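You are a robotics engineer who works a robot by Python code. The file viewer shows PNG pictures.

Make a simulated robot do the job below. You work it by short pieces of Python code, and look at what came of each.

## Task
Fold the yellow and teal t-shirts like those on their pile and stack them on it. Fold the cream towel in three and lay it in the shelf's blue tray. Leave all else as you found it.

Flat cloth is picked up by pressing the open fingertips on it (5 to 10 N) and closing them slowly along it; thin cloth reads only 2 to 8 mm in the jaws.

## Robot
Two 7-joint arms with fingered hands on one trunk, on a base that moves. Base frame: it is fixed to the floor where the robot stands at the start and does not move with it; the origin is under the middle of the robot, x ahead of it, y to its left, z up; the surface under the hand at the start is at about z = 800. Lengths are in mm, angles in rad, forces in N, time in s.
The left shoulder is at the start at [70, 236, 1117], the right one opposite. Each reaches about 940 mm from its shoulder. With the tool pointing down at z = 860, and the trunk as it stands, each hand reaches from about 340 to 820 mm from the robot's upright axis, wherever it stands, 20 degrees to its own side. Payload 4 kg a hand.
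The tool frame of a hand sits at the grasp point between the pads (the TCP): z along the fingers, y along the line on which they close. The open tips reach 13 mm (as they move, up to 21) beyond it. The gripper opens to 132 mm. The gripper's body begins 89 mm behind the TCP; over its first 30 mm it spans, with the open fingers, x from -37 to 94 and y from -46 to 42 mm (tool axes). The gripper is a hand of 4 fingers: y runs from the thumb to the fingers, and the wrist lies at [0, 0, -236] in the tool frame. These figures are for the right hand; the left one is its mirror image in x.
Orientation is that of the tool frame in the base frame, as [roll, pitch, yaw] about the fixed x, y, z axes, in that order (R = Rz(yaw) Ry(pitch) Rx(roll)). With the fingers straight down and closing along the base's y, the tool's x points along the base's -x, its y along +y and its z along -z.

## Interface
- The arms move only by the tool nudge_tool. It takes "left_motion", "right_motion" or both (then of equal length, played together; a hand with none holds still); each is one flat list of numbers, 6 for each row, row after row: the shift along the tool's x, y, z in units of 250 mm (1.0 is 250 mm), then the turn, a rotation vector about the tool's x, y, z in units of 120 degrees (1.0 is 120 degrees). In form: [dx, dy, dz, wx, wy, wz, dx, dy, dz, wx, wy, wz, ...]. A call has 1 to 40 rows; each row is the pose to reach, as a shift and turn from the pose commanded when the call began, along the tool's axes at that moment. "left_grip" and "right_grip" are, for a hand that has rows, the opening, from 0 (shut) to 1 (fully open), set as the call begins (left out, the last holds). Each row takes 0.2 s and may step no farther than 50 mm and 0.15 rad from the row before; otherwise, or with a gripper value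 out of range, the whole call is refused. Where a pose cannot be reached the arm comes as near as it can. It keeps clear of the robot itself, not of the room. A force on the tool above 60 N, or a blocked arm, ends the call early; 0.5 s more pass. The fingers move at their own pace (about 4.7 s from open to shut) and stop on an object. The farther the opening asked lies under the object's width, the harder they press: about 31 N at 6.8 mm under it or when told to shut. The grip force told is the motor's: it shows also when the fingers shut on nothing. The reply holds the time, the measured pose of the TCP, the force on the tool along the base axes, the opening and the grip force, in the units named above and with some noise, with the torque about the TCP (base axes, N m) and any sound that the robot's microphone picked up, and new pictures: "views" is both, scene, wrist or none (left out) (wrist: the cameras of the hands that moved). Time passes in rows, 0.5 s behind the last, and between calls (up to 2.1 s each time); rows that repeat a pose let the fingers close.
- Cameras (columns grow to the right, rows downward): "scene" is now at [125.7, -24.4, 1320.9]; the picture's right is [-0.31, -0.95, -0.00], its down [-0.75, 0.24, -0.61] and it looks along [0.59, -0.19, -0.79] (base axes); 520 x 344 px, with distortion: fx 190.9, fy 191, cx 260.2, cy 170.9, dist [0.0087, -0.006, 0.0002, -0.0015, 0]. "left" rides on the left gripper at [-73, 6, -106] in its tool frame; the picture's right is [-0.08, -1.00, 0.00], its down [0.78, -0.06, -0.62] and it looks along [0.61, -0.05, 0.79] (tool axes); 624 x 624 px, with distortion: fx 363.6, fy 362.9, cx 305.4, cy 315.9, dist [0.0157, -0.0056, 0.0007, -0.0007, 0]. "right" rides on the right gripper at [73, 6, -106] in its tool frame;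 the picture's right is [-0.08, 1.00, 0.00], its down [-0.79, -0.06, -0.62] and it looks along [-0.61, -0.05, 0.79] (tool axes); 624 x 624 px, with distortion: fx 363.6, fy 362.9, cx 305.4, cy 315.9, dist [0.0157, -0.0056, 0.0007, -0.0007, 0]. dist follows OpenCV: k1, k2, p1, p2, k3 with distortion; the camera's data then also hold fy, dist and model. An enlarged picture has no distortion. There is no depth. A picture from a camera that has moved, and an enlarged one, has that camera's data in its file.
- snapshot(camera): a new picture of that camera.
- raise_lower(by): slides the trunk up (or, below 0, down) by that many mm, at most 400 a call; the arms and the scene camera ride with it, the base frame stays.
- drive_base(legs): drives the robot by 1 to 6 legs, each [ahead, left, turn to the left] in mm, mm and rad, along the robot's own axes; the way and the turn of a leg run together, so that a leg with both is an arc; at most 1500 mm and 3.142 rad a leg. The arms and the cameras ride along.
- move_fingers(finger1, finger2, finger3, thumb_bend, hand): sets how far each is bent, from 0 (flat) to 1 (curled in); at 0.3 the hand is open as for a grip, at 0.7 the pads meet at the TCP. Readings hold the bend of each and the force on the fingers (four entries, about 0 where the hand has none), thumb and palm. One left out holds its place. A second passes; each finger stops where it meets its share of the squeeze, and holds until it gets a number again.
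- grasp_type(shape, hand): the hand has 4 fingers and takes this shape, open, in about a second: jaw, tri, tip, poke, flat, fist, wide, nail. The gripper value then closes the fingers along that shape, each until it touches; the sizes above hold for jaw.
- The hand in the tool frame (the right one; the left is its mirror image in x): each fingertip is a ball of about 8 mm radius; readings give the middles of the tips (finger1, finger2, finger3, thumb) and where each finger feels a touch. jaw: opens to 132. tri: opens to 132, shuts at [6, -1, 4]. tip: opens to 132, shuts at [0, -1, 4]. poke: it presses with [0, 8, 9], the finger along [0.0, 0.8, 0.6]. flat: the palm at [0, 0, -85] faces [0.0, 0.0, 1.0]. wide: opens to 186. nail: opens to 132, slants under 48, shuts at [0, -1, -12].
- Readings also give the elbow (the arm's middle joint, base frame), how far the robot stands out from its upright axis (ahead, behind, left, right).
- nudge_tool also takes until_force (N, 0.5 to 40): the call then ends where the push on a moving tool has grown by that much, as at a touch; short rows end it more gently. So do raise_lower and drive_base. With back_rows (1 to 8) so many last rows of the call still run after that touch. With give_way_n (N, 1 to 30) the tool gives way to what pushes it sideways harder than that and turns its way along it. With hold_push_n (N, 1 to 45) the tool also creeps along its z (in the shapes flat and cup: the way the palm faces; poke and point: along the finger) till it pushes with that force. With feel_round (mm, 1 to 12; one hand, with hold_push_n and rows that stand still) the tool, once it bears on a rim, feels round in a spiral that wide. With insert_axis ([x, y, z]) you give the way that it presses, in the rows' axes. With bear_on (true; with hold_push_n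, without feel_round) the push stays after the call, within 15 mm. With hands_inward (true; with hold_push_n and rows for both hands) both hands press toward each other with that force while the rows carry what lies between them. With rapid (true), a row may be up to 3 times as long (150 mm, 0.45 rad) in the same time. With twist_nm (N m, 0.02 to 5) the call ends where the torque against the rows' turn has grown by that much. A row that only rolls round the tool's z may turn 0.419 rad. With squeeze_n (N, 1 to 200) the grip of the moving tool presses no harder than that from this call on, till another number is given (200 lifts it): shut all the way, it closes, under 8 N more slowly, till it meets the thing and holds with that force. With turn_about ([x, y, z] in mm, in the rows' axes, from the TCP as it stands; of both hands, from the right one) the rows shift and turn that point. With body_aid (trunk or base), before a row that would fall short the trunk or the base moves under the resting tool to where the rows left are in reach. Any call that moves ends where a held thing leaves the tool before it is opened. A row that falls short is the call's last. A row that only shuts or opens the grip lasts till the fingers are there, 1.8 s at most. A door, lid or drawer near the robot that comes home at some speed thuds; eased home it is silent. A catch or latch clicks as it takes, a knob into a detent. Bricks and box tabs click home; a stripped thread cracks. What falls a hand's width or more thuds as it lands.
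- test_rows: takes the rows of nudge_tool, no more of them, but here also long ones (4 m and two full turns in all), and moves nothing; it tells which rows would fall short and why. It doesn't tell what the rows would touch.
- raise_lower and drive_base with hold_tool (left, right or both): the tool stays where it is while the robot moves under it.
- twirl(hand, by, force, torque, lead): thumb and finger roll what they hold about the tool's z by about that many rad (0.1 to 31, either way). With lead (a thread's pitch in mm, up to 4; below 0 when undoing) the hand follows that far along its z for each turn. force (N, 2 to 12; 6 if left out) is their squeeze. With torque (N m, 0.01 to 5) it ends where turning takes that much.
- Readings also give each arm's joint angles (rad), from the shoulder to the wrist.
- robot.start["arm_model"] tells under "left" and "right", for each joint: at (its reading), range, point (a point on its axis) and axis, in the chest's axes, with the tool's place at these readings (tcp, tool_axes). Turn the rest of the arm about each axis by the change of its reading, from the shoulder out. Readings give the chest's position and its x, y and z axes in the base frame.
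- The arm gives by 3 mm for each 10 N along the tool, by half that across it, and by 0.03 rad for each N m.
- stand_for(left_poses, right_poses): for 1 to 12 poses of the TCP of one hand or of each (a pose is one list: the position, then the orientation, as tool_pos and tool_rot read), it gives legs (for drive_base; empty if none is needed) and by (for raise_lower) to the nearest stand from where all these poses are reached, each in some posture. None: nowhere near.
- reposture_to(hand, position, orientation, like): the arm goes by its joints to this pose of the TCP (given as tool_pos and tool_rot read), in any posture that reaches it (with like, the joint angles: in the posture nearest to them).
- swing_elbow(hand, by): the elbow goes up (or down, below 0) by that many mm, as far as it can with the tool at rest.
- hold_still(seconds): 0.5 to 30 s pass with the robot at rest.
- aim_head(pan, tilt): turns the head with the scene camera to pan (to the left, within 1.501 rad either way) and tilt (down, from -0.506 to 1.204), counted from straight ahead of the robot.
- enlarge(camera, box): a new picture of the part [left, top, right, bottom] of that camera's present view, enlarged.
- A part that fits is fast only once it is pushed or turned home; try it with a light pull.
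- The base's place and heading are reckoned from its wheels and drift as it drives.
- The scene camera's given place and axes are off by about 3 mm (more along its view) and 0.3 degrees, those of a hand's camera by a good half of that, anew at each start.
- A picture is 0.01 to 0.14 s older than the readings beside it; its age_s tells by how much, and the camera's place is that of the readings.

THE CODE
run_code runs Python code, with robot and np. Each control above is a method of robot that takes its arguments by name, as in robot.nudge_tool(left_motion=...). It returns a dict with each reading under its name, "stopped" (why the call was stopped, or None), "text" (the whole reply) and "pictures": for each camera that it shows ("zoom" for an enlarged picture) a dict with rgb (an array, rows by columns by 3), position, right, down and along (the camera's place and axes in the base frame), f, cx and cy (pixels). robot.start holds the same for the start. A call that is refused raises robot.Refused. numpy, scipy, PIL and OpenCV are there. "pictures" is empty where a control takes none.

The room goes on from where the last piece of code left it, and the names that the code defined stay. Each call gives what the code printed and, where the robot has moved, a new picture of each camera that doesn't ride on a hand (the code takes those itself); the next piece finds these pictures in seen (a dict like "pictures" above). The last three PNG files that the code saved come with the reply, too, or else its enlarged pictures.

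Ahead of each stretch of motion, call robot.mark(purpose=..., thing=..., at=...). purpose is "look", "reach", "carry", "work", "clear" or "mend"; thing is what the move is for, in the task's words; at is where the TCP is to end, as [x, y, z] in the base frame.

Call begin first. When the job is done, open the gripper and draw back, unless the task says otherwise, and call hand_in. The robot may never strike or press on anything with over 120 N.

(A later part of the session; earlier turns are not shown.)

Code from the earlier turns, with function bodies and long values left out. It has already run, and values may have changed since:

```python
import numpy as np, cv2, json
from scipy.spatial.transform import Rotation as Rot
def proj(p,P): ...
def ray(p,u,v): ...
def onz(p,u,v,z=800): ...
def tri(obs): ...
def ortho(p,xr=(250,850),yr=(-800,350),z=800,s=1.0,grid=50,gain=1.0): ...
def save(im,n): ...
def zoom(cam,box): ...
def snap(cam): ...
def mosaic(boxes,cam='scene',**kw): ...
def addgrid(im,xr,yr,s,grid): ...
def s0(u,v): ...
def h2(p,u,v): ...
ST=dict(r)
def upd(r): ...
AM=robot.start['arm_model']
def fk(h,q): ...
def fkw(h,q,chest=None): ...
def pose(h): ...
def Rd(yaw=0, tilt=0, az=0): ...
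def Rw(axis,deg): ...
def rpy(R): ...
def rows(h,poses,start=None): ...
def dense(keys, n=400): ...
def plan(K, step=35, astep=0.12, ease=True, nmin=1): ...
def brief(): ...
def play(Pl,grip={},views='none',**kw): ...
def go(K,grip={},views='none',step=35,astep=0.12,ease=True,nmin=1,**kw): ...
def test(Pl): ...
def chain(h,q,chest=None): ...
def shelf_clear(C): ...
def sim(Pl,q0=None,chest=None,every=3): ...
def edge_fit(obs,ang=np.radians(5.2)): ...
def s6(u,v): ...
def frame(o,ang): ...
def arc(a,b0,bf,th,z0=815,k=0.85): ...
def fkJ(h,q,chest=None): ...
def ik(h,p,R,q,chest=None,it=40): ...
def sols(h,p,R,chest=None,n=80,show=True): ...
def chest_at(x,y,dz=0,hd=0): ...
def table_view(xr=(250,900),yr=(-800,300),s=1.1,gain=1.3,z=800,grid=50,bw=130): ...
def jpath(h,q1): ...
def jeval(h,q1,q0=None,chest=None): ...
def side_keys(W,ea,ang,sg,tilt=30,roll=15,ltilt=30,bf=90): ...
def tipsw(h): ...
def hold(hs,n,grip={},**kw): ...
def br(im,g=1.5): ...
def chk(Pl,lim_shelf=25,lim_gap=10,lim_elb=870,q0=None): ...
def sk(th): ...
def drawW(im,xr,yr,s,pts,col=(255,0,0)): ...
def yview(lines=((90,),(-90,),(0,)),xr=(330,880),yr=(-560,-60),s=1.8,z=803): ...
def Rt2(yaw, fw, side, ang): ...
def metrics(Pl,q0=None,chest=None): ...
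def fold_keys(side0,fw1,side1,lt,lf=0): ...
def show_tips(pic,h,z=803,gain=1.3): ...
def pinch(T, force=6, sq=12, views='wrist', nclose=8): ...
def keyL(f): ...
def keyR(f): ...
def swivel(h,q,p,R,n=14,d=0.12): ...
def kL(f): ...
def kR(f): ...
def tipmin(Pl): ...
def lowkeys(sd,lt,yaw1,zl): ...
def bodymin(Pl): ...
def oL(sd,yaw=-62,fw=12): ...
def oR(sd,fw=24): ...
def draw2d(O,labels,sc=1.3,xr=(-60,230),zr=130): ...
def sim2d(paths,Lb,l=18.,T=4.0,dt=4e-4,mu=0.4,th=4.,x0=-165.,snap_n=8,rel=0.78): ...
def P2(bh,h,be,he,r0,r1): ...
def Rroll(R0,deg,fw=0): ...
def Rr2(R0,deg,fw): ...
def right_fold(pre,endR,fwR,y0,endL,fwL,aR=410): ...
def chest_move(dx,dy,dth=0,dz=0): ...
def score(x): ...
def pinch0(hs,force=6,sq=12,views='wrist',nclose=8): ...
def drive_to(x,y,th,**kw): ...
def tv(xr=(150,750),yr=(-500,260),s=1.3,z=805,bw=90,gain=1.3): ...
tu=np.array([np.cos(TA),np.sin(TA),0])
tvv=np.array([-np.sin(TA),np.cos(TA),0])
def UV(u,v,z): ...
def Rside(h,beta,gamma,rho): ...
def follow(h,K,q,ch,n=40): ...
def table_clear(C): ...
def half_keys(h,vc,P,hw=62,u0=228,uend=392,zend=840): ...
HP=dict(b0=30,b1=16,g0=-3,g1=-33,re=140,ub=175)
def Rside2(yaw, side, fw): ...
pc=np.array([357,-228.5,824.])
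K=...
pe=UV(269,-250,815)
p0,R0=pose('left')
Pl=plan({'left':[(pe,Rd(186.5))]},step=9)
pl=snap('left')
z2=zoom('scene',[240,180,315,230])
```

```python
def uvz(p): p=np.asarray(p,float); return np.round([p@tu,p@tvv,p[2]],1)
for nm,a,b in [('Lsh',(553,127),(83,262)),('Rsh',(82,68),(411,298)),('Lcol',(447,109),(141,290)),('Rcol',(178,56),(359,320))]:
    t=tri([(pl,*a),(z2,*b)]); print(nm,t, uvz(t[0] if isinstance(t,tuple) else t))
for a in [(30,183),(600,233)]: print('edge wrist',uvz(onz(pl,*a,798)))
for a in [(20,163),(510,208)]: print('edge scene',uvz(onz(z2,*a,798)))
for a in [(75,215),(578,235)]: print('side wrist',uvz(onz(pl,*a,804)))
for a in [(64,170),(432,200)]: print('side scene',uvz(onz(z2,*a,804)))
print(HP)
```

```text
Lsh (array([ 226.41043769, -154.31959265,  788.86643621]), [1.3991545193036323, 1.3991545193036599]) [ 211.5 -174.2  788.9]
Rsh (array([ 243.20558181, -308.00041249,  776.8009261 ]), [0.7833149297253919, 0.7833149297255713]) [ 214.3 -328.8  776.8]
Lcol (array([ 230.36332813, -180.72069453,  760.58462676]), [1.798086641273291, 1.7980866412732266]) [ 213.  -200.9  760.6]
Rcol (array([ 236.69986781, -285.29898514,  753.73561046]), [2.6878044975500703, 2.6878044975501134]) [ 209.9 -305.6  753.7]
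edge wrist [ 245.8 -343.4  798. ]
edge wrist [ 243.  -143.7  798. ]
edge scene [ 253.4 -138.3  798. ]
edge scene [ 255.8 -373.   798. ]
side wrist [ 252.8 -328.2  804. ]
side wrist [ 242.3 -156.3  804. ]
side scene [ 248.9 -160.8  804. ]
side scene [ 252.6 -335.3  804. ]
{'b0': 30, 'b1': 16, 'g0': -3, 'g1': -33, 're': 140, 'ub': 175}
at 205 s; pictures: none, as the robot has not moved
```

```python
vc=-245.
bt=UV(-325,vc,0); bx,by,bh=ST['robot x, y, heading']
TAr=np.arctan2(tu[1],tu[0]); print(bt,TAr)
ch=chest_move(bt[0]-bx,bt[1]-by,TAr-bh); print(ch[0])
def pre(h,vc,u0=226,hw=62,back=75,dz=0):
    R=Rside(h,HP['b0'],HP['g0'],-12); sg=1 if h=='right' else -1
    return (UV(u0,vc-sg*hw,802+dz)-R[:,2]*back,R)
for h in ('left','right'):
    print(h); S=sols(h,*pre(h,vc),ch,n=60)
print(np.array(AM['right']['range']).T, np.array(AM['left']['range']).T)
```

```text
[-301.4574474  -273.44726623    0.        ] 0.09075712110370515
[-297.13635814 -271.59572967 1165.6       ]
left
[ 1.31  0.9  -2.53  1.74  0.99  0.29  1.01] marg 0.03 elb [ -61.  249. 1082.] J5 [  2. 141. 830.] shelf 541
[ 0.95  1.07 -1.94  1.79  0.6   0.41  0.84] marg 0.62 elb [-131.  274. 1045.] J5 [ -1. 135. 838.] shelf 541
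[ 0.08  0.94 -0.65  1.81 -0.19  0.47  0.46] marg 0.70 elb [-237.  242.  948.] J5 [  5. 136. 850.] shelf 540
[-0.1   0.61 -0.14  1.77 -0.75  0.37  0.2 ] marg 0.71 elb [-268.  165.  877.] J5 [ 12. 144. 848.] shelf 540
[-0.02  0.14  0.36  1.67 -1.4   0.07 -0.06] marg 0.06 elb [-237.   32.  823.] J5 [ 17. 156. 827.] shelf 541
right
[ 1.31  0.91 -2.53  1.74  0.99  0.3   1.02] marg 0.03 elb [  27. -742. 1083.] J5 [  71. -626.  830.] shelf 541
[ 0.96  1.08 -1.95  1.78  0.61  0.42  0.85] marg 0.62 elb [ -36. -777. 1048.] J5 [  68. -620.  838.] shelf 540
[ 0.07  0.95 -0.64  1.81 -0.18  0.48  0.47] marg 0.70 elb [-145. -767.  952.] J5 [  73. -620.  850.] shelf 541
[-0.1   0.62 -0.13  1.77 -0.75  0.39  0.2 ] marg 0.72 elb [-190. -697.  879.] J5 [  82. -627.  849.] shelf 540
[-0.02  0.16  0.37  1.67 -1.4   0.08 -0.06] marg 0.07 elb [-183. -562.  824.] J5 [  89. -638.  829.] shelf 540
[[-1.15192 -0.40143 -2.56563  0.03491 -1.46608 -2.00713 -3.00197]
 [ 2.96706  2.56563  2.56563  2.51327  1.46608  2.00713  3.00197]] [[-1.15192 -0.40143 -2.56563  0.03491 -1.46608 -2.00713 -3.00197]
 [ 2.96706  2.56563  2.56563  2.51327  1.46608  2.00713  3.00197]]
at 205 s; pictures: none, as the robot has not moved
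```

```python
print(np.round(pose('right')[1],2), np.round(pre('right',vc)[1],2))
def moved(h,dx,dy,dth,P=None):
    b=np.r_[ST['robot x, y, heading'][:2],0]; Q=Rot.from_euler('z',dth).as_matrix(); p,R=P or pose(h)
    return (Q@(p-b)+b+[dx,dy,0],Q@R)
def planfrom(S,K,step=35,astep=0.12,ease=True):
    global pose
    op=pose; pose=lambda h:S[h]
    try: return plan(K,step,astep,ease)
    finally: pose=op
D=(bt[0]-bx,bt[1]-by,TAr-bh)
Sr=moved('right',*D); print(uvz(Sr[0]))
Pl=planfrom({'right':Sr},{'right':[(UV(215,-440,890),Rside('right',20,-15,-12)),pre('right',vc)]})
q=sim(Pl,chest=ch)
```

```text
[[-0.78 -0.25  0.57]
 [ 0.07  0.87  0.48]
 [-0.62  0.41 -0.67]] [[-0.89 -0.17  0.42]
 [ 0.4   0.13  0.91]
 [-0.21  0.98 -0.05]]
[ 300.7 -492.6  883.4]
0 gap 122 | r err 0 shelf 387 elb [ -31. -388.  887.] q [ 0.5 -0.3  0.5  1.9  0.8 -1.9 -2.7]
3 gap 109 | r err 91 shelf 407 elb [  -9. -371.  910.] q [ 0.6 -0.4  0.8  2.   0.5 -2.  -2.5]
6 gap 82 | r err 211 shelf 433 elb [  31. -374.  946.] q [ 0.8 -0.4  1.2  2.   0.3 -2.  -2.4]
9 gap 37 | r err 230 shelf 513 elb [  98. -364. 1070.] q [ 1.3 -0.4  2.2  2.  -0.4 -2.  -2.3]
12 gap 36 | r err 170 shelf 519 elb [  93. -360. 1061.] q [ 1.3 -0.4  2.4  1.9 -0.5 -2.  -2.4]
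at 205 s; pictures: none, as the robot has not moved
```

```python
q0=np.array(ST['right_joint angles'])
def jpath(h,q1,q0,chest,n=11):
    for f in np.linspace(0,1,n):
        q=q0+f*(q1-q0); C=chain(h,q,chest); _,t,R=fkw(h,q,chest)
        print('%.1f'%f,'tcp',uvz(t),'elb',uvz(C[9]),'wr',uvz(C[29]),'tclr %.0f'%table_clear(C),'f',np.round(R[:,2],1))
tp=pre('right',vc,back=95,dz=15)
for qs in ([0.07,0.95,-0.64,1.81,-0.18,0.48,0.47],[-0.1,0.62,-0.13,1.77,-0.75,0.39,0.2]):
    q1,e=ik('right',*tp,qs,ch); print(np.round(q1,2),e,jeval('right',q1,q0,ch)); jpath('right',q1,q0,ch)
```

```text
[ 0.01  1.02 -0.6   1.86 -0.15  0.5   0.51] 0.006843179103477552 dev 217 minz 822 shelf 295 elbz 852
0.0 tcp [ 298.3 -491.7  886. ] elb [ -70.4 -408.1  877.4] wr [ 152.7 -590.6 1043.7] tclr 99 f [ 0.6  0.5 -0.7]
0.1 tcp [ 316.7 -569.4  878.4] elb [ -80.8 -448.4  864.3] wr [ 159.5 -594.  1053.1] tclr 97 f [ 0.7  0.2 -0.7]
0.2 tcp [ 336.1 -633.1  897.7] elb [ -94.1 -489.1  855.9] wr [ 166.  -591.  1056.1] tclr 110 f [ 0.7 -0.1 -0.7]
0.3 tcp [ 357.5 -669.5  934.3] elb [-109.7 -529.5  852.4] wr [ 171.1 -583.4 1051.2] tclr 131 f [ 0.8 -0.3 -0.5]
0.4 tcp [ 378.9 -671.6  973.7] elb [-126.8 -569.2  854.1] wr [ 173.6 -573.5 1037.5] tclr 150 f [ 0.9 -0.3 -0.3]
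0.5 tcp [ 395.2 -640.3 1000.8] elb [-144.8 -607.6  861. ] wr [ 172.1 -563.8 1015.1] tclr 158 f [ 1.  -0.2 -0.1]
0.6 tcp [ 398.9 -584.3 1004.4] elb [-163.1 -644.4  873.2] wr [ 165.  -556.7  984.8] tclr 144 f [ 1.  -0.   0.1]
0.7 tcp [ 382.1 -517.3  980.5] elb [-180.8 -678.9  890.4] wr [ 151.  -554.6  948.7] tclr 114 f [1.  0.2 0.1]
0.8 tcp [ 339.5 -454.6  933.9] elb [-197.4 -710.8  912.5] wr [ 129.1 -559.3  909.3] tclr 75 f [0.8 0.5 0.1]
0.9 tcp [ 270.  -409.3  876. ] elb [-212.3 -739.5  939.1] wr [  98.9 -572.1  870. ] tclr 41 f [0.7 0.8 0. ]
1.0 tcp [ 178.6 -389.2  822. ] elb [-224.9 -764.8  969.8] wr [  60.6 -593.5  834.3] tclr 76 f [ 0.4  0.9 -0.1]
[-0.15  0.66 -0.07  1.83 -0.76  0.4   0.24] 0.003018149375701812 dev 203 minz 822 shelf 337 elbz 837
0.0 tcp [ 298.3 -491.7  886. ] elb [ -70.4 -408.1  877.4] wr [ 152.7 -590.6 1043.7] tclr 99 f [ 0.6  0.5 -0.7]
0.1 tcp [ 308.2 -568.1  860.4] elb [ -86.7 -437.5  862.3] wr [ 156.7 -598.8 1039.1] tclr 81 f [ 0.6  0.2 -0.8]
0.2 tcp [ 321.6 -632.9  861.5] elb [-105.1 -467.1  850.5] wr [ 160.3 -602.3 1031.4] tclr 78 f [ 0.7 -0.1 -0.7]
0.3 tcp [ 340.1 -673.8  881. ] elb [-125.1 -496.8  842.2] wr [ 162.8 -601.7 1019.5] tclr 86 f [ 0.8 -0.2 -0.6]
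0.4 tcp [ 361.4 -683.3  906.7] elb [-146.2 -526.3  837.6] wr [ 162.9 -598.3 1002.7] tclr 95 f [ 0.9 -0.3 -0.4]
0.5 tcp [ 379.4 -660.7  926.2] elb [-167.8 -555.5  836.9] wr [ 159.6 -593.4  981.1] tclr 99 f [ 1.  -0.2 -0.2]
0.6 tcp [ 385.5 -611.8  930.2] elb [-189.4 -584.1  840. ] wr [ 151.7 -588.5  955. ] tclr 92 f [ 1.  -0.  -0.1]
0.7 tcp [ 371.3 -547.6  915.8] elb [-210.4 -611.9  846.9] wr [ 138.2 -584.8  925.5] tclr 72 f [ 1.   0.2 -0. ]
0.8 tcp [ 331.2 -481.2  886.5] elb [-230.2 -638.7  857.4] wr [ 118.5 -583.8  894.3] tclr 42 f [ 0.9  0.5 -0. ]
0.9 tcp [ 264.9 -425.4  851.4] elb [-248.4 -664.4  871.3] wr [  92.5 -586.5  863.2] tclr 31 f [ 0.7  0.7 -0. ]
1.0 tcp [ 178.6 -389.2  822. ] elb [-264.5 -688.7  888.3] wr [  60.6 -593.5  834.3] tclr 76 f [ 0.4  0.9 -0.1]
at 205 s; pictures: none, as the robot has not moved
```

```python
pL,RL_=pre('left',vc,back=80)
pA=pL-np.array([D[0],D[1],0]); pA[2]=895
p0,R0=pose('left')
KA={'left':[(p0+[0,0,45],R0),(UV(290,-195,900),Rot.from_rotvec(0.45*Rot.from_matrix(RL_@R0.T).as_rotvec()).as_matrix()@R0),(pA,RL_)]}
PlA=plan(KA,step=35,astep=0.13); qA=sim(PlA); print(tipmin(PlA),bodymin(PlA))
SL=moved('left',*D,P=(pA,RL_))
tpR=(pre('right',vc,back=80)[0]+[0,0,80]-20*tvv,pre('right',vc)[1])
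qR,e=ik('right',*tpR,[0.07,0.95,-0.64,1.81,-0.18,0.48,0.47],ch); print(np.round(qR,2),jeval('right',qR,q0,ch))
S={'left':SL,'right':tpR}
KB={h:[pre(h,vc,back=75),half_keys(h,vc,HP,u0=226)[0]] for h in S}
PlB=planfrom(S,KB); qB=sim(PlB,{'left':qA['left'],'right':qR},ch)
S2={h:PlB[h][-1] for h in S}
PlC=planfrom(S2,{h:half_keys(h,vc,HP,u0=226)[1:] for h in S}); qC=sim(PlC,qB,ch); print(bodymin(PlC))
```

```text
0 gap 133 | l err 0 shelf 310 elb [ 227.   36. 1236.] q [ 1.8  0.1 -1.9  1.8 -1.2  0.2  1.7]
3 gap 160 | l err 0 shelf 322 elb [ 200.  123. 1246.] q [ 1.8  0.4 -1.8  2.  -1.1  0.   1.7]
6 gap 217 | l err 0 shelf 342 elb [ 126.  240. 1205.] q [ 1.7  0.8 -1.8  2.2 -0.8 -0.1  1.5]
9 gap 263 | l err 0 shelf 359 elb [  32.  304. 1149.] q [ 1.5  1.1 -1.8  2.3 -0.4 -0.1  1.1]
12 gap 307 | l err 0 shelf 367 elb [ -19.  320. 1116.] q [ 1.3  1.3 -1.9  2.2  0.1  0.1  0.9]
15 gap 334 | l err 0 shelf 373 elb [ -20.  315. 1093.] q [ 1.1  1.2 -1.9  2.   0.4  0.3  0.9]
{'left': 817} {'left': 838}
[ 0.01  1.12 -0.5   1.99 -0.15  0.44  0.64] dev 251 minz 881 shelf 293 elbz 854
0 gap 342 | l err 0 shelf 501 elb [-152.  294. 1085.] q [ 1.1  1.2 -1.9  2.   0.5  0.3  0.9] | r err 0 shelf 506 elb [-152. -796.  993.] q [ 0.   1.1 -0.5  2.  -0.2  0.4  0.6]
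3 gap 288 | l err 0 shelf 536 elb [-121.  268. 1039.] q [ 1.   1.  -1.9  1.8  0.6  0.4  0.8] | r err 0 shelf 535 elb [-137. -754.  939.] q [ 0.1  0.9 -0.7  1.8 -0.2  0.4  0.5]
6 gap 190 | l err 0 shelf 513 elb [ -86.  240. 1021.] q [ 1.   0.9 -1.9  1.7  0.6  0.3  0.9] | r err 0 shelf 513 elb [-110. -720.  915.] q [ 0.2  0.8 -0.7  1.7 -0.2  0.4  0.4]
0 gap 190 | l err 0 shelf 511 elb [ -88.  243. 1025.] q [ 1.   0.9 -1.9  1.7  0.5  0.3  0.9] | r err 0 shelf 511 elb [-112. -722.  916.] q [ 0.2  0.8 -0.7  1.8 -0.3  0.3  0.5]
3 gap 191 | l err 0 shelf 490 elb [-104.  265. 1053.] q [ 1.   1.  -1.8  1.9  0.4  0.2  1.2] | r err 0 shelf 490 elb [-117. -737.  928.] q [ 0.2  0.8 -0.6  1.9 -0.4  0.2  0.9]
6 gap 192 | l err 0 shelf 464 elb [-123.  285. 1090.] q [ 1.2  1.1 -1.8  2.1  0.2  0.1  1.6] | r err 0 shelf 464 elb [-111. -752.  948.] q [ 0.2  0.9 -0.5  2.1 -0.5  0.1  1.4]
9 gap 192 | l err 0 shelf 449 elb [-144.  299. 1127.] q [ 1.3  1.2 -1.7  2.2 -0.   0.1  2.1] | r err 0 shelf 449 elb [ -91. -766.  976.] q [ 0.3  1.  -0.4  2.2 -0.7  0.   2. ]
12 gap 192 | l err 0 shelf 425 elb [-137.  299. 1146.] q [ 1.4  1.2 -1.6  2.2 -0.2  0.1  2.6] | r err 0 shelf 425 elb [ -53. -758.  993.] q [ 0.5  0.9 -0.4  2.2 -0.8  0.   2.5]
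15 gap 191 | l err 0 shelf 350 elb [ -87.  277. 1149.] q [ 1.5  1.1 -1.5  2.  -0.4  0.2  3. ] | r err 0 shelf 350 elb [   8. -717. 1003.] q [ 0.8  0.8 -0.5  1.9 -1.   0.1  2.7]
18 gap 188 | l err 0 shelf 299 elb [ -36.  218. 1051.] q [ 1.   0.8 -0.8  1.6 -0.9  0.2  3. ] | r err 0 shelf 299 elb [  48. -677. 1012.] q [ 0.9  0.7 -0.6  1.6 -1.1  0.1  2.9]
21 gap 183 | l err 0 shelf 277 elb [   8.  155. 1025.] q [ 1.   0.5 -0.7  1.2 -1.2  0.1  3. ] | r err 0 shelf 277 elb [  78. -622. 1012.] q [ 1.   0.5 -0.6  1.2 -1.3  0.1  2.9]
24 gap 179 | l err 0 shelf 283 elb [  27.  120. 1021.] q [ 1.   0.4 -0.8  0.9 -1.2  0.2  2.9] | r err 0 shelf 283 elb [  91. -588. 1012.] q [ 1.   0.4 -0.7  0.9 -1.2  0.1  2.8]
25 gap 179 | l err 0 shelf 285 elb [  28.  117. 1020.] q [ 1.   0.4 -0.8  0.9 -1.2  0.2  2.9] | r err 0 shelf 284 elb [  91. -585. 1011.] q [ 1.   0.4 -0.7  0.9 -1.2  0.1  2.8]
{'left': 751, 'right': 751}
at 205 s; pictures: none, as the robot has not moved
```

```python
p0,R0=pose('left')
PlA=plan({'left':[(p0+[0,0,40],R0),(p0+[5,25,85],R0)]},step=35); qA=sim(PlA,every=10)
for tp in [(pre('left',vc,back=80)[0]+[0,0,30],pre('left',vc)[1])]:
    qL,e=ik('left',*tp,[0.07,0.95,-0.64,1.81,-0.18,0.48,0.47],ch); print(np.round(qL,2),jeval('left',qL,qA['left'],ch)); jpath('left',qL,qA['left'],ch)
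for P in [UV(200,-440,850),UV(230,-470,860),UV(190,-470,850)]:
    qR,e=ik('right',P,pre('right',vc)[1],[0.07,0.95,-0.64,1.81,-0.18,0.48,0.47],ch); print(np.round(qR,2),jeval('right',qR,q0,ch))
```

```text
0 gap 133 | l err 0 shelf 310 elb [ 227.   36. 1235.] q [ 1.8  0.1 -1.9  1.8 -1.2  0.2  1.7]
4 gap 161 | l err 0 shelf 293 elb [ 209.   65. 1278.] q [ 1.9  0.2 -1.8  1.8 -1.3  0.3  1.6]
[ 0.06  1.   -0.61  1.89 -0.18  0.43  0.52] dev 151 minz 836 shelf 428 elbz 947
0.0 tcp [ 132.5 -232.9  899.4] elb [  72.5   38.1 1278.5] wr [ 133.  -233.7 1135.8] tclr 177 f [-0.  0. -1.]
0.1 tcp [  93.8 -287.9  881. ] elb [  82.9   64.2 1218.7] wr [ 134.2 -231.5 1107. ] tclr 174 f [-0.1 -0.3 -1. ]
0.2 tcp [  68.6 -331.2  882. ] elb [  80.5   90.3 1158.9] wr [ 137.5 -221.9 1080. ] tclr 177 f [-0.2 -0.5 -0.8]
0.3 tcp [  60.8 -359.3  893.6] elb [  65.7  116.2 1102.2] wr [ 142.3 -204.2 1052.3] tclr 176 f [-0.3 -0.7 -0.7]
0.4 tcp [  70.  -369.7  906.5] elb [  39.7  141.8 1051.3] wr [ 146.7 -178.4 1022.4] tclr 169 f [-0.2 -0.8 -0.5]
0.5 tcp [  92.  -361.5  913.7] elb [   4.3  166.8 1008.8] wr [ 148.5 -144.9  989.7] tclr 153 f [-0.2 -0.9 -0.3]
0.6 tcp [ 120.4 -335.5  911.4] elb [-38.1 191.  976.6] wr [ 145.1 -104.5  955.4] tclr 131 f [-0.  -1.  -0.2]
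0.7 tcp [ 148.3 -293.8  899.1] elb [-84.6 214.1 955.9] wr [135.1 -58.8 921.4] tclr 107 f [ 0.1 -1.  -0.1]
0.8 tcp [ 170.2 -239.9  879.4] elb [-132.1  236.   947.2] wr [118.1  -9.6 890.5] tclr 86 f [ 0.3 -1.  -0. ]
0.9 tcp [ 182.9 -178.2  856.9] elb [-177.5  256.4  950. ] wr [ 95.   41.  865.5] tclr 73 f [ 0.5 -0.9 -0. ]
1.0 tcp [ 186.1 -113.8  836.2] elb [-217.9  274.9  963.3] wr [ 68.   90.6 848.5] tclr 73 f [ 0.6 -0.8 -0.1]
[ 0.02  1.11 -0.52  1.82 -0.17  0.59  0.6 ] dev 251 minz 850 shelf 287 elbz 854
[ 0.12  1.1  -0.52  1.71 -0.23  0.66  0.63] dev 263 minz 860 shelf 267 elbz 858
[-0.05  1.16 -0.48  1.8  -0.12  0.67  0.63] dev 265 minz 850 shelf 297 elbz 853
at 205 s; pictures: none, as the robot has not moved
```

```python
robot.mark(purpose='clear',thing='yellow t-shirt',at=(p0+[5,25,85]).tolist())
r=play(PlA); brief()
tpL=(pre('left',vc,back=80)[0]+[0,0,30],pre('left',vc)[1]); tpR=(pre('right',vc,back=80)[0]+[0,0,45],pre('right',vc)[1])
robot.mark(purpose='reach',thing='yellow t-shirt: collar end, left side',at=tpL[0].tolist())
r=drive_to(bt[0],bt[1],TAr)
if not r['stopped']:
    qL,e=ik('left',*tpL,[0.07,0.95,-0.64,1.81,-0.18,0.48,0.47])
    r=upd(robot.reposture_to(hand='left',position=tpL[0].tolist(),orientation=[float(x) for x in rpy(tpL[1])],like=qL.tolist())); print(r['stopped']); brief()
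qR,e=ik('right',*tpR,[0.07,0.95,-0.64,1.81,-0.18,0.48,0.47]); print(np.round(qR,2),jeval('right',qR))
save(table_view((150,720),(-420,-20),1.7,z=803,bw=100),'b.png')
```

```text
left [ 297. -199.  896.] F [0.0, -0.7, 0.2] w 115.4 gf 0.1 q [ 1.98  0.21 -1.91  1.87 -1.22  0.31  1.66] elb [204.0, 60.9, 1291.8]
right [ 491. -440.  883.] F [0.0, 0.6, 0.1] w 52.6 gf 0.0 q [ 0.48 -0.23  0.35  1.93  0.96 -1.91 -2.76] elb [112.1, -394.1, 877.1]
drive [-1.4524e+02 -2.1800e+00 -1.0000e-02] None [-302.9, -271.7, 0.089] []
None
left [196. -97. 836.] F [0.2, -0.8, 0.5] w 115.4 gf 0.0 q [ 0.06  1.   -0.61  1.9  -0.18  0.44  0.52] elb [-243.9, 252.1, 964.9]
right [ 342. -464.  884.] F [0.3, 0.7, 0.3] w 52.6 gf 0.1 q [ 0.47 -0.18  0.29  1.91  1.1  -1.94 -2.82] elb [-34.0, -433.2, 875.0]
[ 0.05  1.02 -0.58  1.92 -0.18  0.43  0.55] dev 225 minz 851 shelf 294 elbz 857
at 215 s; pictures: scene, b.png
```

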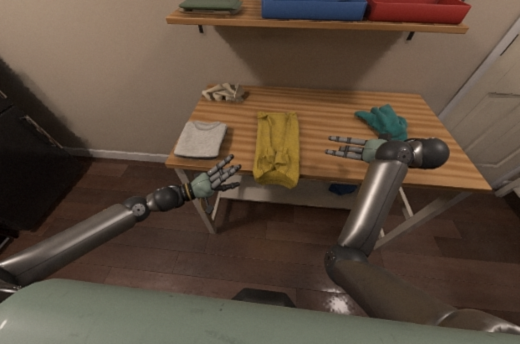

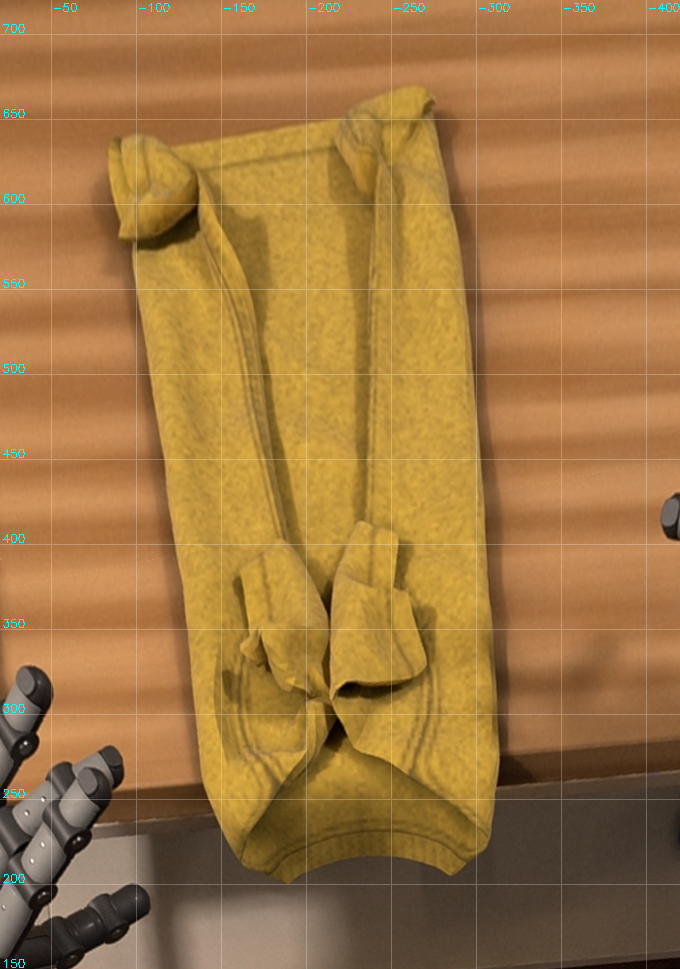

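```python
robot.mark(purpose='reach',thing='yellow t-shirt: collar end, right side',at=tpR[0].tolist())
try:
    r=upd(robot.reposture_to(hand='right',position=tpR[0].tolist(),orientation=[float(x) for x in rpy(tpR[1])],like=qR.tolist())); print(r['stopped']); brief()
except robot.Refused as e: print('refused',e)
```

```text
None
left [196. -98. 837.] F [0.1, -0.7, 0.5] w 115.4 gf 0.1 q [ 0.06  1.   -0.61  1.89 -0.18  0.44  0.52] elb [-243.9, 252.1, 964.9]
right [ 219. -358.  851.] F [0.4, 0.7, 0.5] w 52.6 gf 0.1 q [ 0.04  1.02 -0.56  1.93 -0.19  0.42  0.55] elb [-150.9, -783.8, 970.9]
at 220 s; pictures: scene
```

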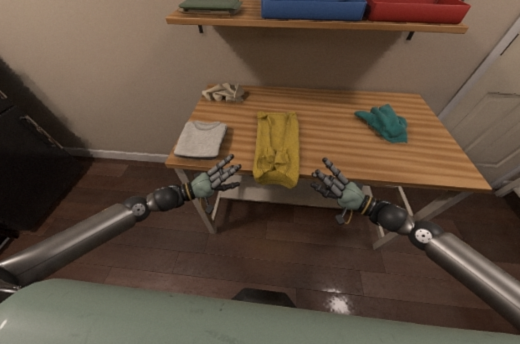

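```python
for h in ('left','right'):
    r=upd(robot.move_fingers(finger1=0.5,finger2=0.5,finger3=0.5,thumb_bend=0.48,hand=h)); print(h,ST[h+'_fingertips'],ST[h+'_bend'])
pl=snap('left'); pr=snap('right')
save(np.hstack([br(pl['rgb'],1.3),br(pr['rgb'],1.3)]),'a.png')
zs=zoom('scene',[235,150,325,210]); save(br(zs['rgb'],1.4),'b.png')
```

```text
left [[-23.0, 66.7, 6.9], [0.6, 41.4, 4.8], [23.1, 69.7, 6.7], [-0.2, -54.2, 4.6]] [0.34, 0.5, 0.32, 0.39]
right [[23.3, 80.6, 3.4], [-0.5, 41.0, 4.9], [-23.6, 79.1, 3.7], [-0.2, -44.8, 3.7]] [0.24, 0.5, 0.25, 0.48]
at 223 s; pictures: scene, a.png, b.png
```

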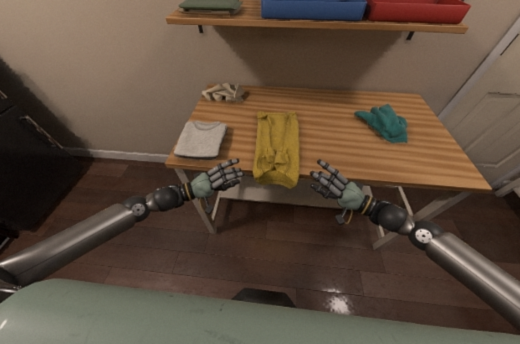

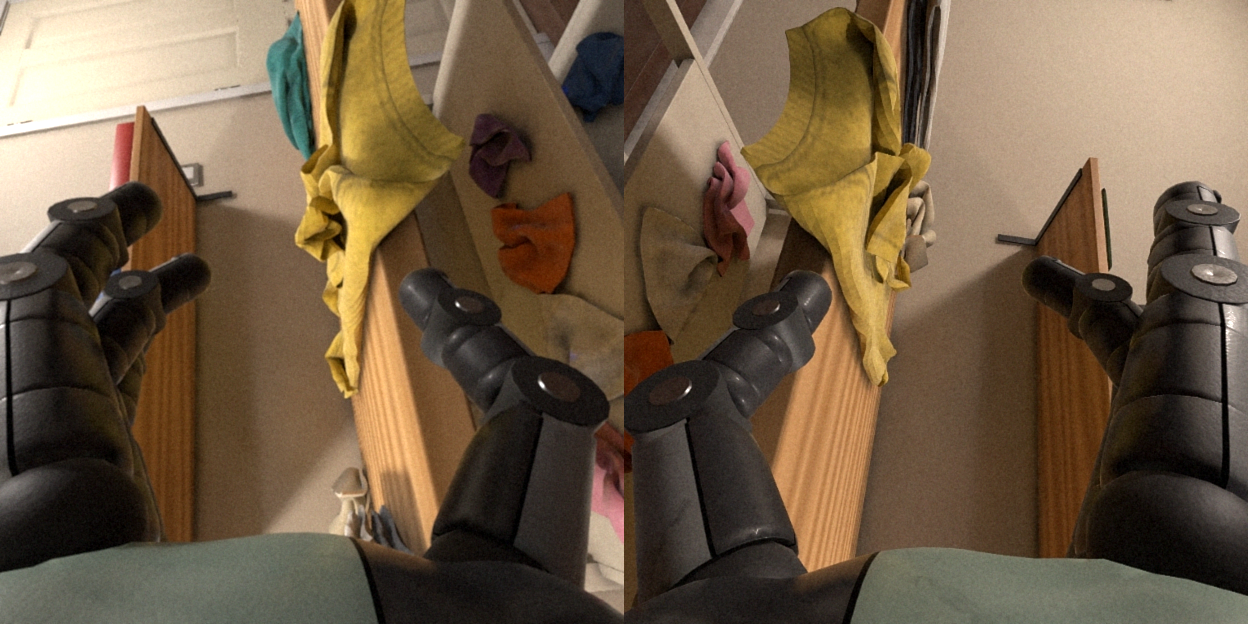

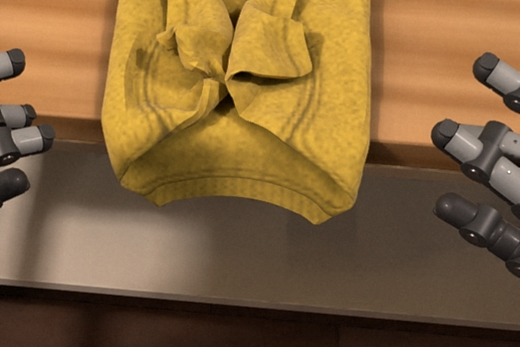

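```python
for nm,obs in [('Lcol',[(pl,462,140),(zs,158,206),(pr,786-624,32)]),('Lsh',[(pl,432,183),(zs,121,183)]),('Rcol',[(pr,118,148),(zs,318,224)]),('Rsh',[(pr,148,197),(zs,355,205)])]:
    t=tri(obs); print(nm,uvz(t[0]),np.round(t[1],1))
def draw3(pic,lines,g=1.3):
    im=br(pic['rgb'],g).copy()
    for L,c in lines:
        P=np.concatenate([np.linspace(L[i],L[i+1],20) for i in range(len(L)-1)]) if len(L)>1 else np.array(L)
        for uv in proj(pic,P):
            if np.isfinite(uv).all() and np.abs(uv).max()<3000: cv2.circle(im,(int(round(uv[0])),int(round(uv[1]))),1 if len(L)>1 else 4,c,-1)
    return im
LN=[([UV(250,-50,800),UV(250,-450,800)],(255,0,0)),([UV(250,-50,775),UV(250,-450,775)],(255,0,255))]
for h,sg in (('left',1),('right',-1)):
    LN.append(([UV(226,vc+sg*62,802)],(0,0,255))); LN.append(([UV(226,vc+sg*62,757)],(0,255,255)))
save(np.hstack([draw3(pl,LN),draw3(pr,LN)]),'a.png'); save(draw3(zs,LN),'b.png')
```

```text
Lcol [ 216.5 -203.1  749. ] [0.8 1.2 0.5]
Lsh [ 217.8 -178.9  770.2] [1.7 1.7]
Rcol [ 204.7 -308.5  760.2] [2.1 2.1]
Rsh [ 209.7 -329.6  778. ] [2.4 2.4]
at 223 s; pictures: a.png, b.png
```

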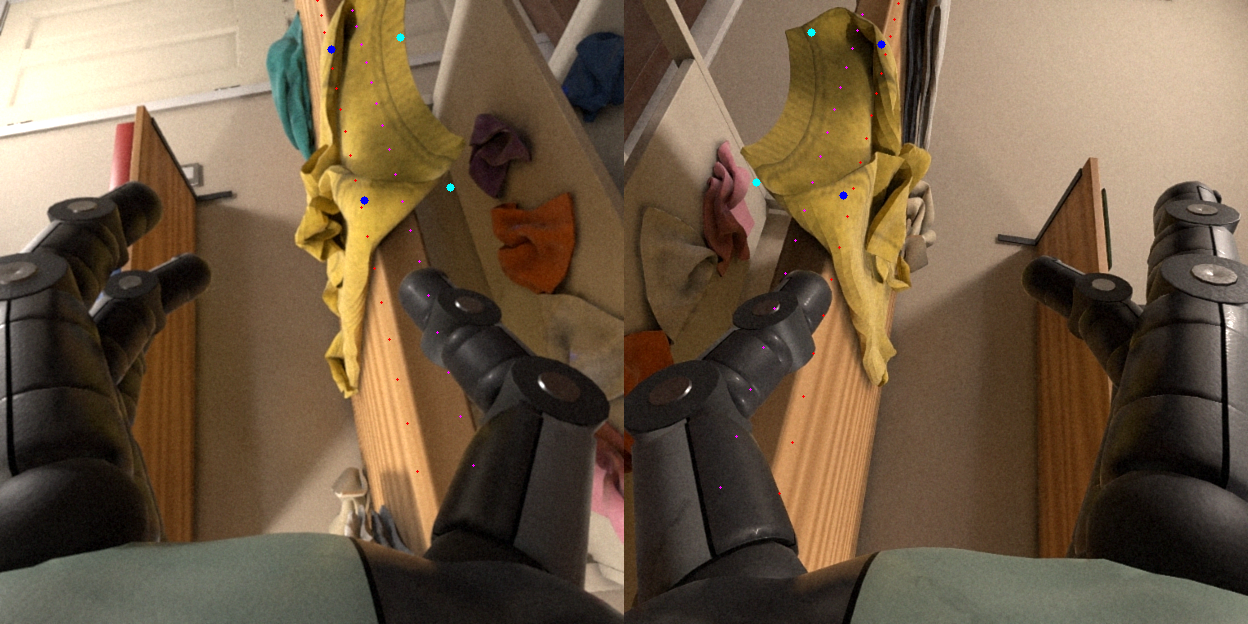

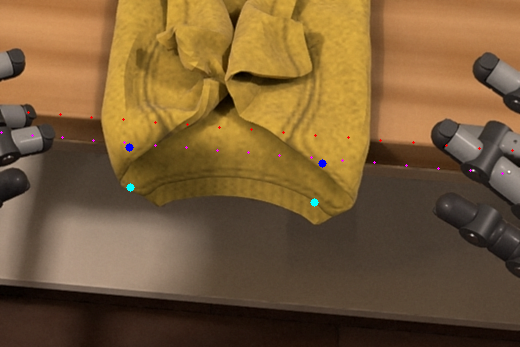

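```python
zl=zoom('left',[300,150,560,560]); zr=zoom('right',[60,150,320,560])
LN=[([UV(250,-50,800),UV(250,-450,800)],(255,0,0)),([UV(250,-50,775),UV(250,-450,775)],(255,0,255))]
a=draw3(zl,LN,1.6); b=draw3(zr,LN,1.6); print(a.shape,uvz(pl['position']),uvz(pr['position']))
save(np.hstack([a,b]),'a.png')
```

```text
(624, 624, 3) [ 68.4 -57.7 833.3] [  69.8 -432.5  847.6]
at 223 s; pictures: a.png
```

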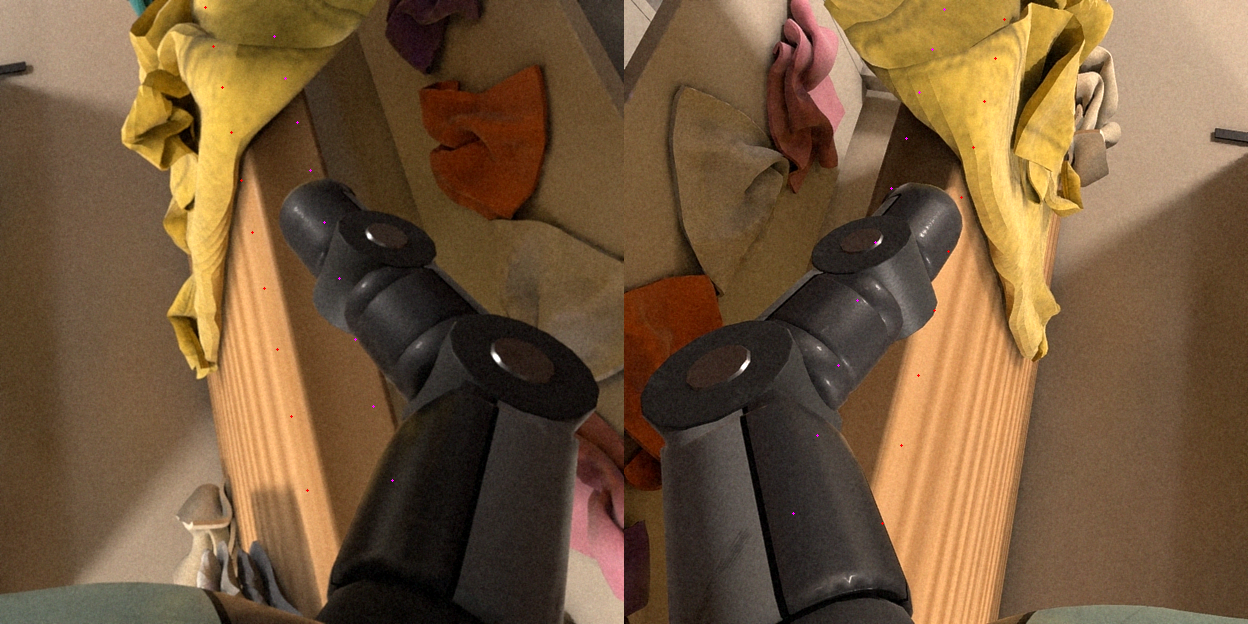

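```python
vc=-248.; hw=60.
G={h:half_keys(h,vc,HP,hw=hw,u0=226)[0] for h in('left','right')}
robot.mark(purpose='reach',thing='yellow t-shirt: both shoulders',at=G['left'][0].tolist())
K={h:[(UV(212,vc+sg*(hw+48),794),G[h][1]),(G[h][0]-[0,0,9],G[h][1])] for h,sg in(('left',1),('right',-1))}
Pl=plan(K,step=18)
if chk(Pl):
    r=play(Pl,views='wrist',squeeze_n=20); brief()
    for h in G: print(h,[uvz(t) for t in tipsw(h)],ST[h+'_bend'])
    save(np.hstack([br(r['pictures'][h]['rgb'],1.4) for h in G]),'a.png')
    zs=zoom('scene',[235,150,325,210]); save(br(zs['rgb'],1.4),'b.png')
```

```text
n 9 {'gap': 186, 'shelf': 519, 'elb': 909, 'err': 0} OK 
left [ 242. -167.  792.] F [0.1, -0.7, 0.5] w 75.3 gf 0.0 q [ 0.23  0.75 -0.74  1.7  -0.25  0.37  0.4 ] elb [-193.0, 195.0, 908.9]
right [ 253. -287.  793.] F [0.1, 0.7, 0.4] w 84.2 gf 0.1 q [ 0.21  0.76 -0.72  1.7  -0.26  0.38  0.4 ] elb [-113.0, -718.0, 911.0]
left [array([ 203.4, -210.3,  827.1]), array([ 222.8, -198.2,  832.7]), array([ 242.6, -188.9,  836.6]), array([ 235.2, -184.7,  748. ])] [0.5, 0.5, 0.5, 0.48]
right [array([ 203. , -282.7,  837.1]), array([ 222.8, -298.2,  833.2]), array([ 242.9, -307.2,  842.4]), array([ 235.4, -311.8,  748.3])] [0.44, 0.5, 0.47, 0.47]
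at 226 s; pictures: scene, a.png, b.png
```

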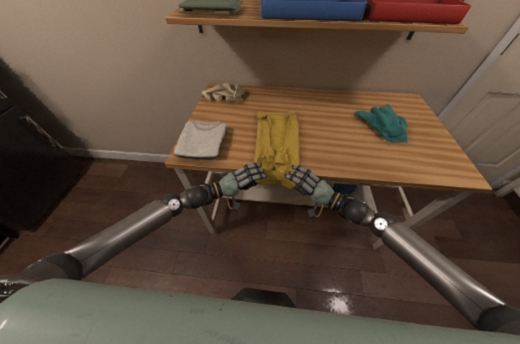

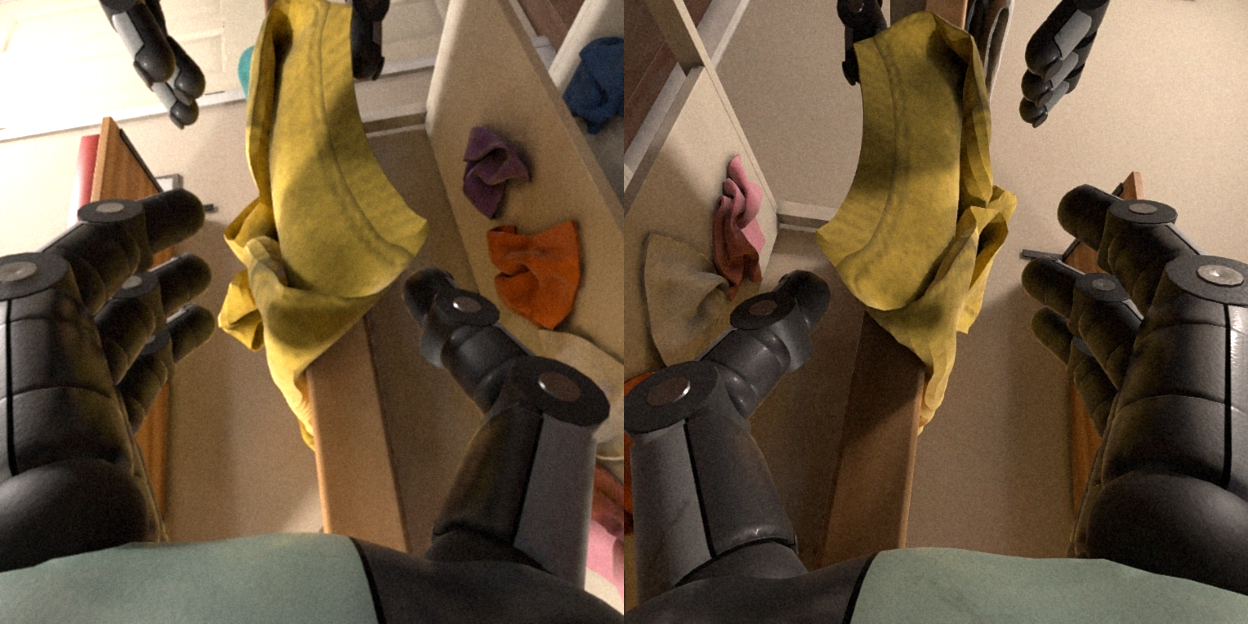

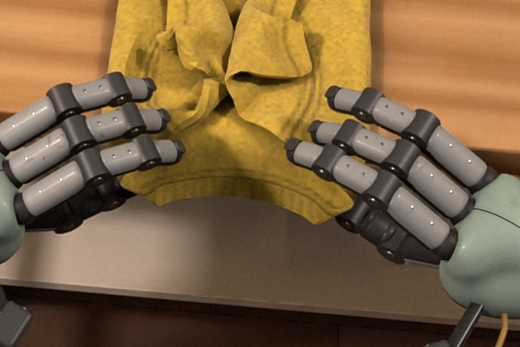

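```python
for h in ('left','right'):
    r=upd(robot.move_fingers(finger1=0.665,finger2=0.75,finger3=0.665,thumb_bend=0.75,hand=h))
Pl=plan({h:[(G[h][0]+[0,0,2],G[h][1])] for h in G},step=2.5,ease=False)
for h in Pl: Pl[h]+= [Pl[h][-1]]*3
r=play(Pl,views='wrist'); brief()
for h in G: print(h,ST[h+'_fingertips'],ST[h+'_bend'],[ (k,ST[k]) for k in ST if k.startswith(h) and 'finger' in k and 'force' in k])
save(np.hstack([br(r['pictures'][h]['rgb'],1.4) for h in G]),'a.png')
zs=zoom('scene',[235,150,325,210]); save(br(zs['rgb'],1.4),'b.png')
print(r['text'])
```

```text
left [ 242. -166.  804.] F [0.2, -0.7, 0.4] w 17.2 gf 0.2 q [ 0.22  0.76 -0.72  1.74 -0.25  0.34  0.42] elb [-196.1, 198.8, 912.0]
right [ 253. -287.  803.] F [0.5, 0.8, 0.4] w 16.8 gf 0.0 q [ 0.2   0.77 -0.7   1.73 -0.26  0.36  0.42] elb [-114.9, -719.9, 912.0]
left [[-22.8, 14.9, 4.1], [0.5, 12.1, 3.7], [23.0, 15.7, 5.0], [-0.2, -6.8, 1.9]] [0.66, 0.68, 0.66, 0.7] [('left_finger_force', 0.2), ('left_finger forces', [0.0, 0.0, 0.1, 0.0, 0.0, 0.1])]
right [[22.6, 15.6, 5.3], [0.0, 12.6, 4.4], [-23.0, 14.6, 5.7], [0.7, -7.4, 2.6]] [0.66, 0.68, 0.66, 0.7] [('right_finger_force', 0.0), ('right_finger forces', [0.0, 0.1, 0.0, 0.1, 0.1, 0.1])]
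t: 230.2
left_tool_pos: [242.0, -165.8, 803.8]
left_tool_rot: [1.625, -0.211, 0.609]
left_wrist_force: [0.2, -0.7, 0.4]
left_mean force: [0.17, -0.74, 0.45]
left_wrist_torque: [0.09, 0.19, 0.04]
left_gripper_width: 17.2
left_finger_force: 0.2
left_shape: fingers
left_bend: [0.66, 0.68, 0.66, 0.7]
left_finger forces: [0.0, 0.0, 0.1, 0.0, 0.0, 0.1]
left_fingertips: [[-22.8, 14.9, 4.1], [0.5, 12.1, 3.7], [23.0, 15.7, 5.0], [-0.2, -6.8, 1.9]]
left_joint angles: [0.218, 0.763, -0.723, 1.737, -0.25, 0.342, 0.417]
left_elbow: [-196.1, 198.8, 912.0]
right_tool_pos: [252.6, -286.6, 803.2]
right_tool_rot: [1.62, 0.204, 2.713]
right_wrist_force: [0.5, 0.8, 0.4]
right_mean force: [0.48, 0.79, 0.42]
right_wrist_torque: [-0.06, 0.04, 0.02]
right_gripper_width: 16.8
right_finger_force: 0.0
right_shape: fingers
right_bend: [0.66, 0.68, 0.66, 0.7]
right_finger forces: [0.0, 0.1, 0.0, 0.1, 0.1, 0.1]
right_fingertips: [[22.6, 15.6, 5.3], [0.0, 12.6, 4.4], [-23.0, 14.6, 5.7], [0.7, -7.4, 2.6]]
right_joint angles: [0.201, 0.768, -0.7, 1.733, -0.257, 0.36, 0.419]
right_elbow: [-114.9, -719.9, 912.0]
left joints allow a turn about the tool's z of: [3.84, -3.142]
right joints allow a turn about the tool's z of: [3.142, -3.665]
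trunk travel left (down, up): [-646.0, 294.0]
robot x, y, heading: [-302.8, -271.7, 0.089]
stands out: [590.0, 290.0, 550.0, 550.0]
chest position: [-300.3, -273.1, 1165.9]
chest axes: [[0.9957, 0.0924, -0.0025], [-0.0924, 0.9957, 0.0], [0.0025, 0.0002, 1.0]]
head pan, tilt: [0.099, 0.899]
stops so far: 1
at 230 s; pictures: scene, a.png, b.png
```

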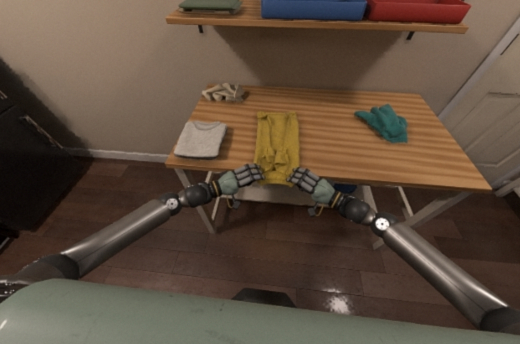

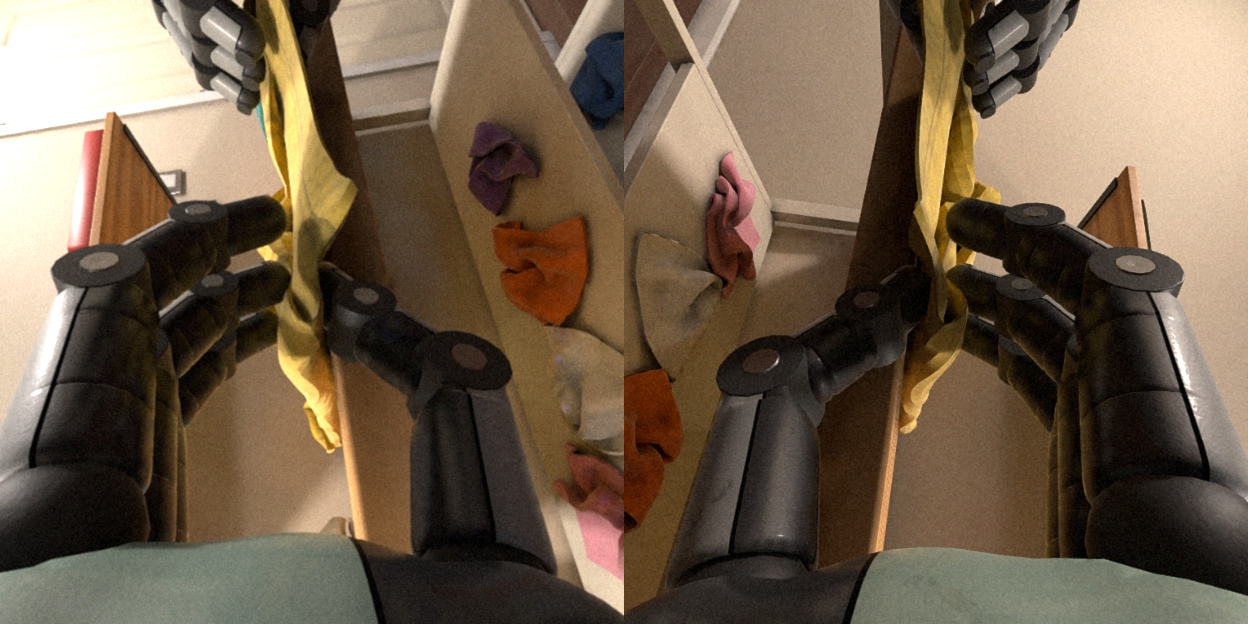

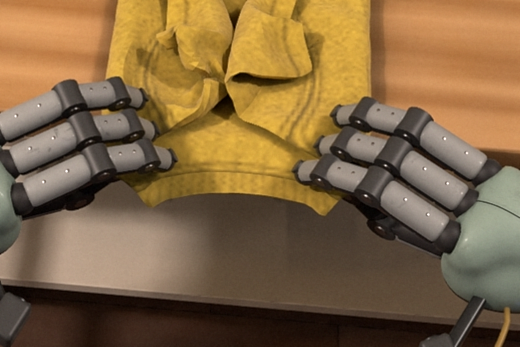

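```python
r=upd(robot.hold_still(seconds=0.5))
for h in G: print(h,ST[h+'_fingertips'],ST[h+'_bend'],ST[h+'_finger forces'],ST[h+'_finger_force'],ST[h+'_gripper_width'])
```

```text
left [[-22.8, 14.9, 4.1], [0.5, 12.1, 3.7], [23.0, 15.7, 5.0], [-0.2, -6.8, 1.9]] [0.66, 0.68, 0.66, 0.7] [0.1, 0.0, 0.0, 0.0, 0.1, 0.1] 0.0 17.2
right [[22.6, 15.6, 5.3], [0.0, 12.6, 4.4], [-23.0, 14.6, 5.7], [0.7, -7.4, 2.6]] [0.66, 0.68, 0.66, 0.7] [0.1, 0.1, 0.0, 0.0, 0.0, 0.1] 0.1 16.8
at 231 s; pictures: scene
```

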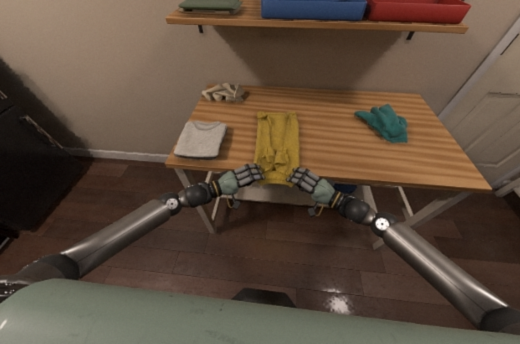

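```python
r=upd(robot.move_fingers(finger2=0.82,thumb_bend=0.78,hand='left'))
h='left'; print(h,ST[h+'_fingertips'],ST[h+'_bend'],ST[h+'_finger forces'],ST[h+'_finger_force'],ST[h+'_gripper_width'])
print([l for l in r['text'].split('\n') if not l.startswith(('left_','right_'))])
z=zoom('left',[200,170,420,390]); save(br(z['rgb'],1.8),'a.png')
```

```text
left [[-22.8, 14.9, 4.1], [0.5, 12.1, 3.7], [23.0, 15.7, 5.0], [0.6, -5.6, 0.9]] [0.66, 0.68, 0.66, 0.7] [0.1, 0.0, 0.0, 0.1, 0.0, 0.1] 0.1 16.8
['t: 231.6', 'trunk travel left (down, up): [-646.0, 294.0]', 'robot x, y, heading: [-302.8, -271.7, 0.089]', 'stands out: [590.0, 290.0, 550.0, 550.0]', 'chest position: [-300.3, -273.1, 1165.9]', 'chest axes: [[0.9957, 0.0924, -0.0025], [-0.0924, 0.9957, 0.0], [0.0025, 0.0002, 1.0]]', 'head pan, tilt: [0.099, 0.899]', 'stops so far: 1']
at 232 s; pictures: scene, a.png
```

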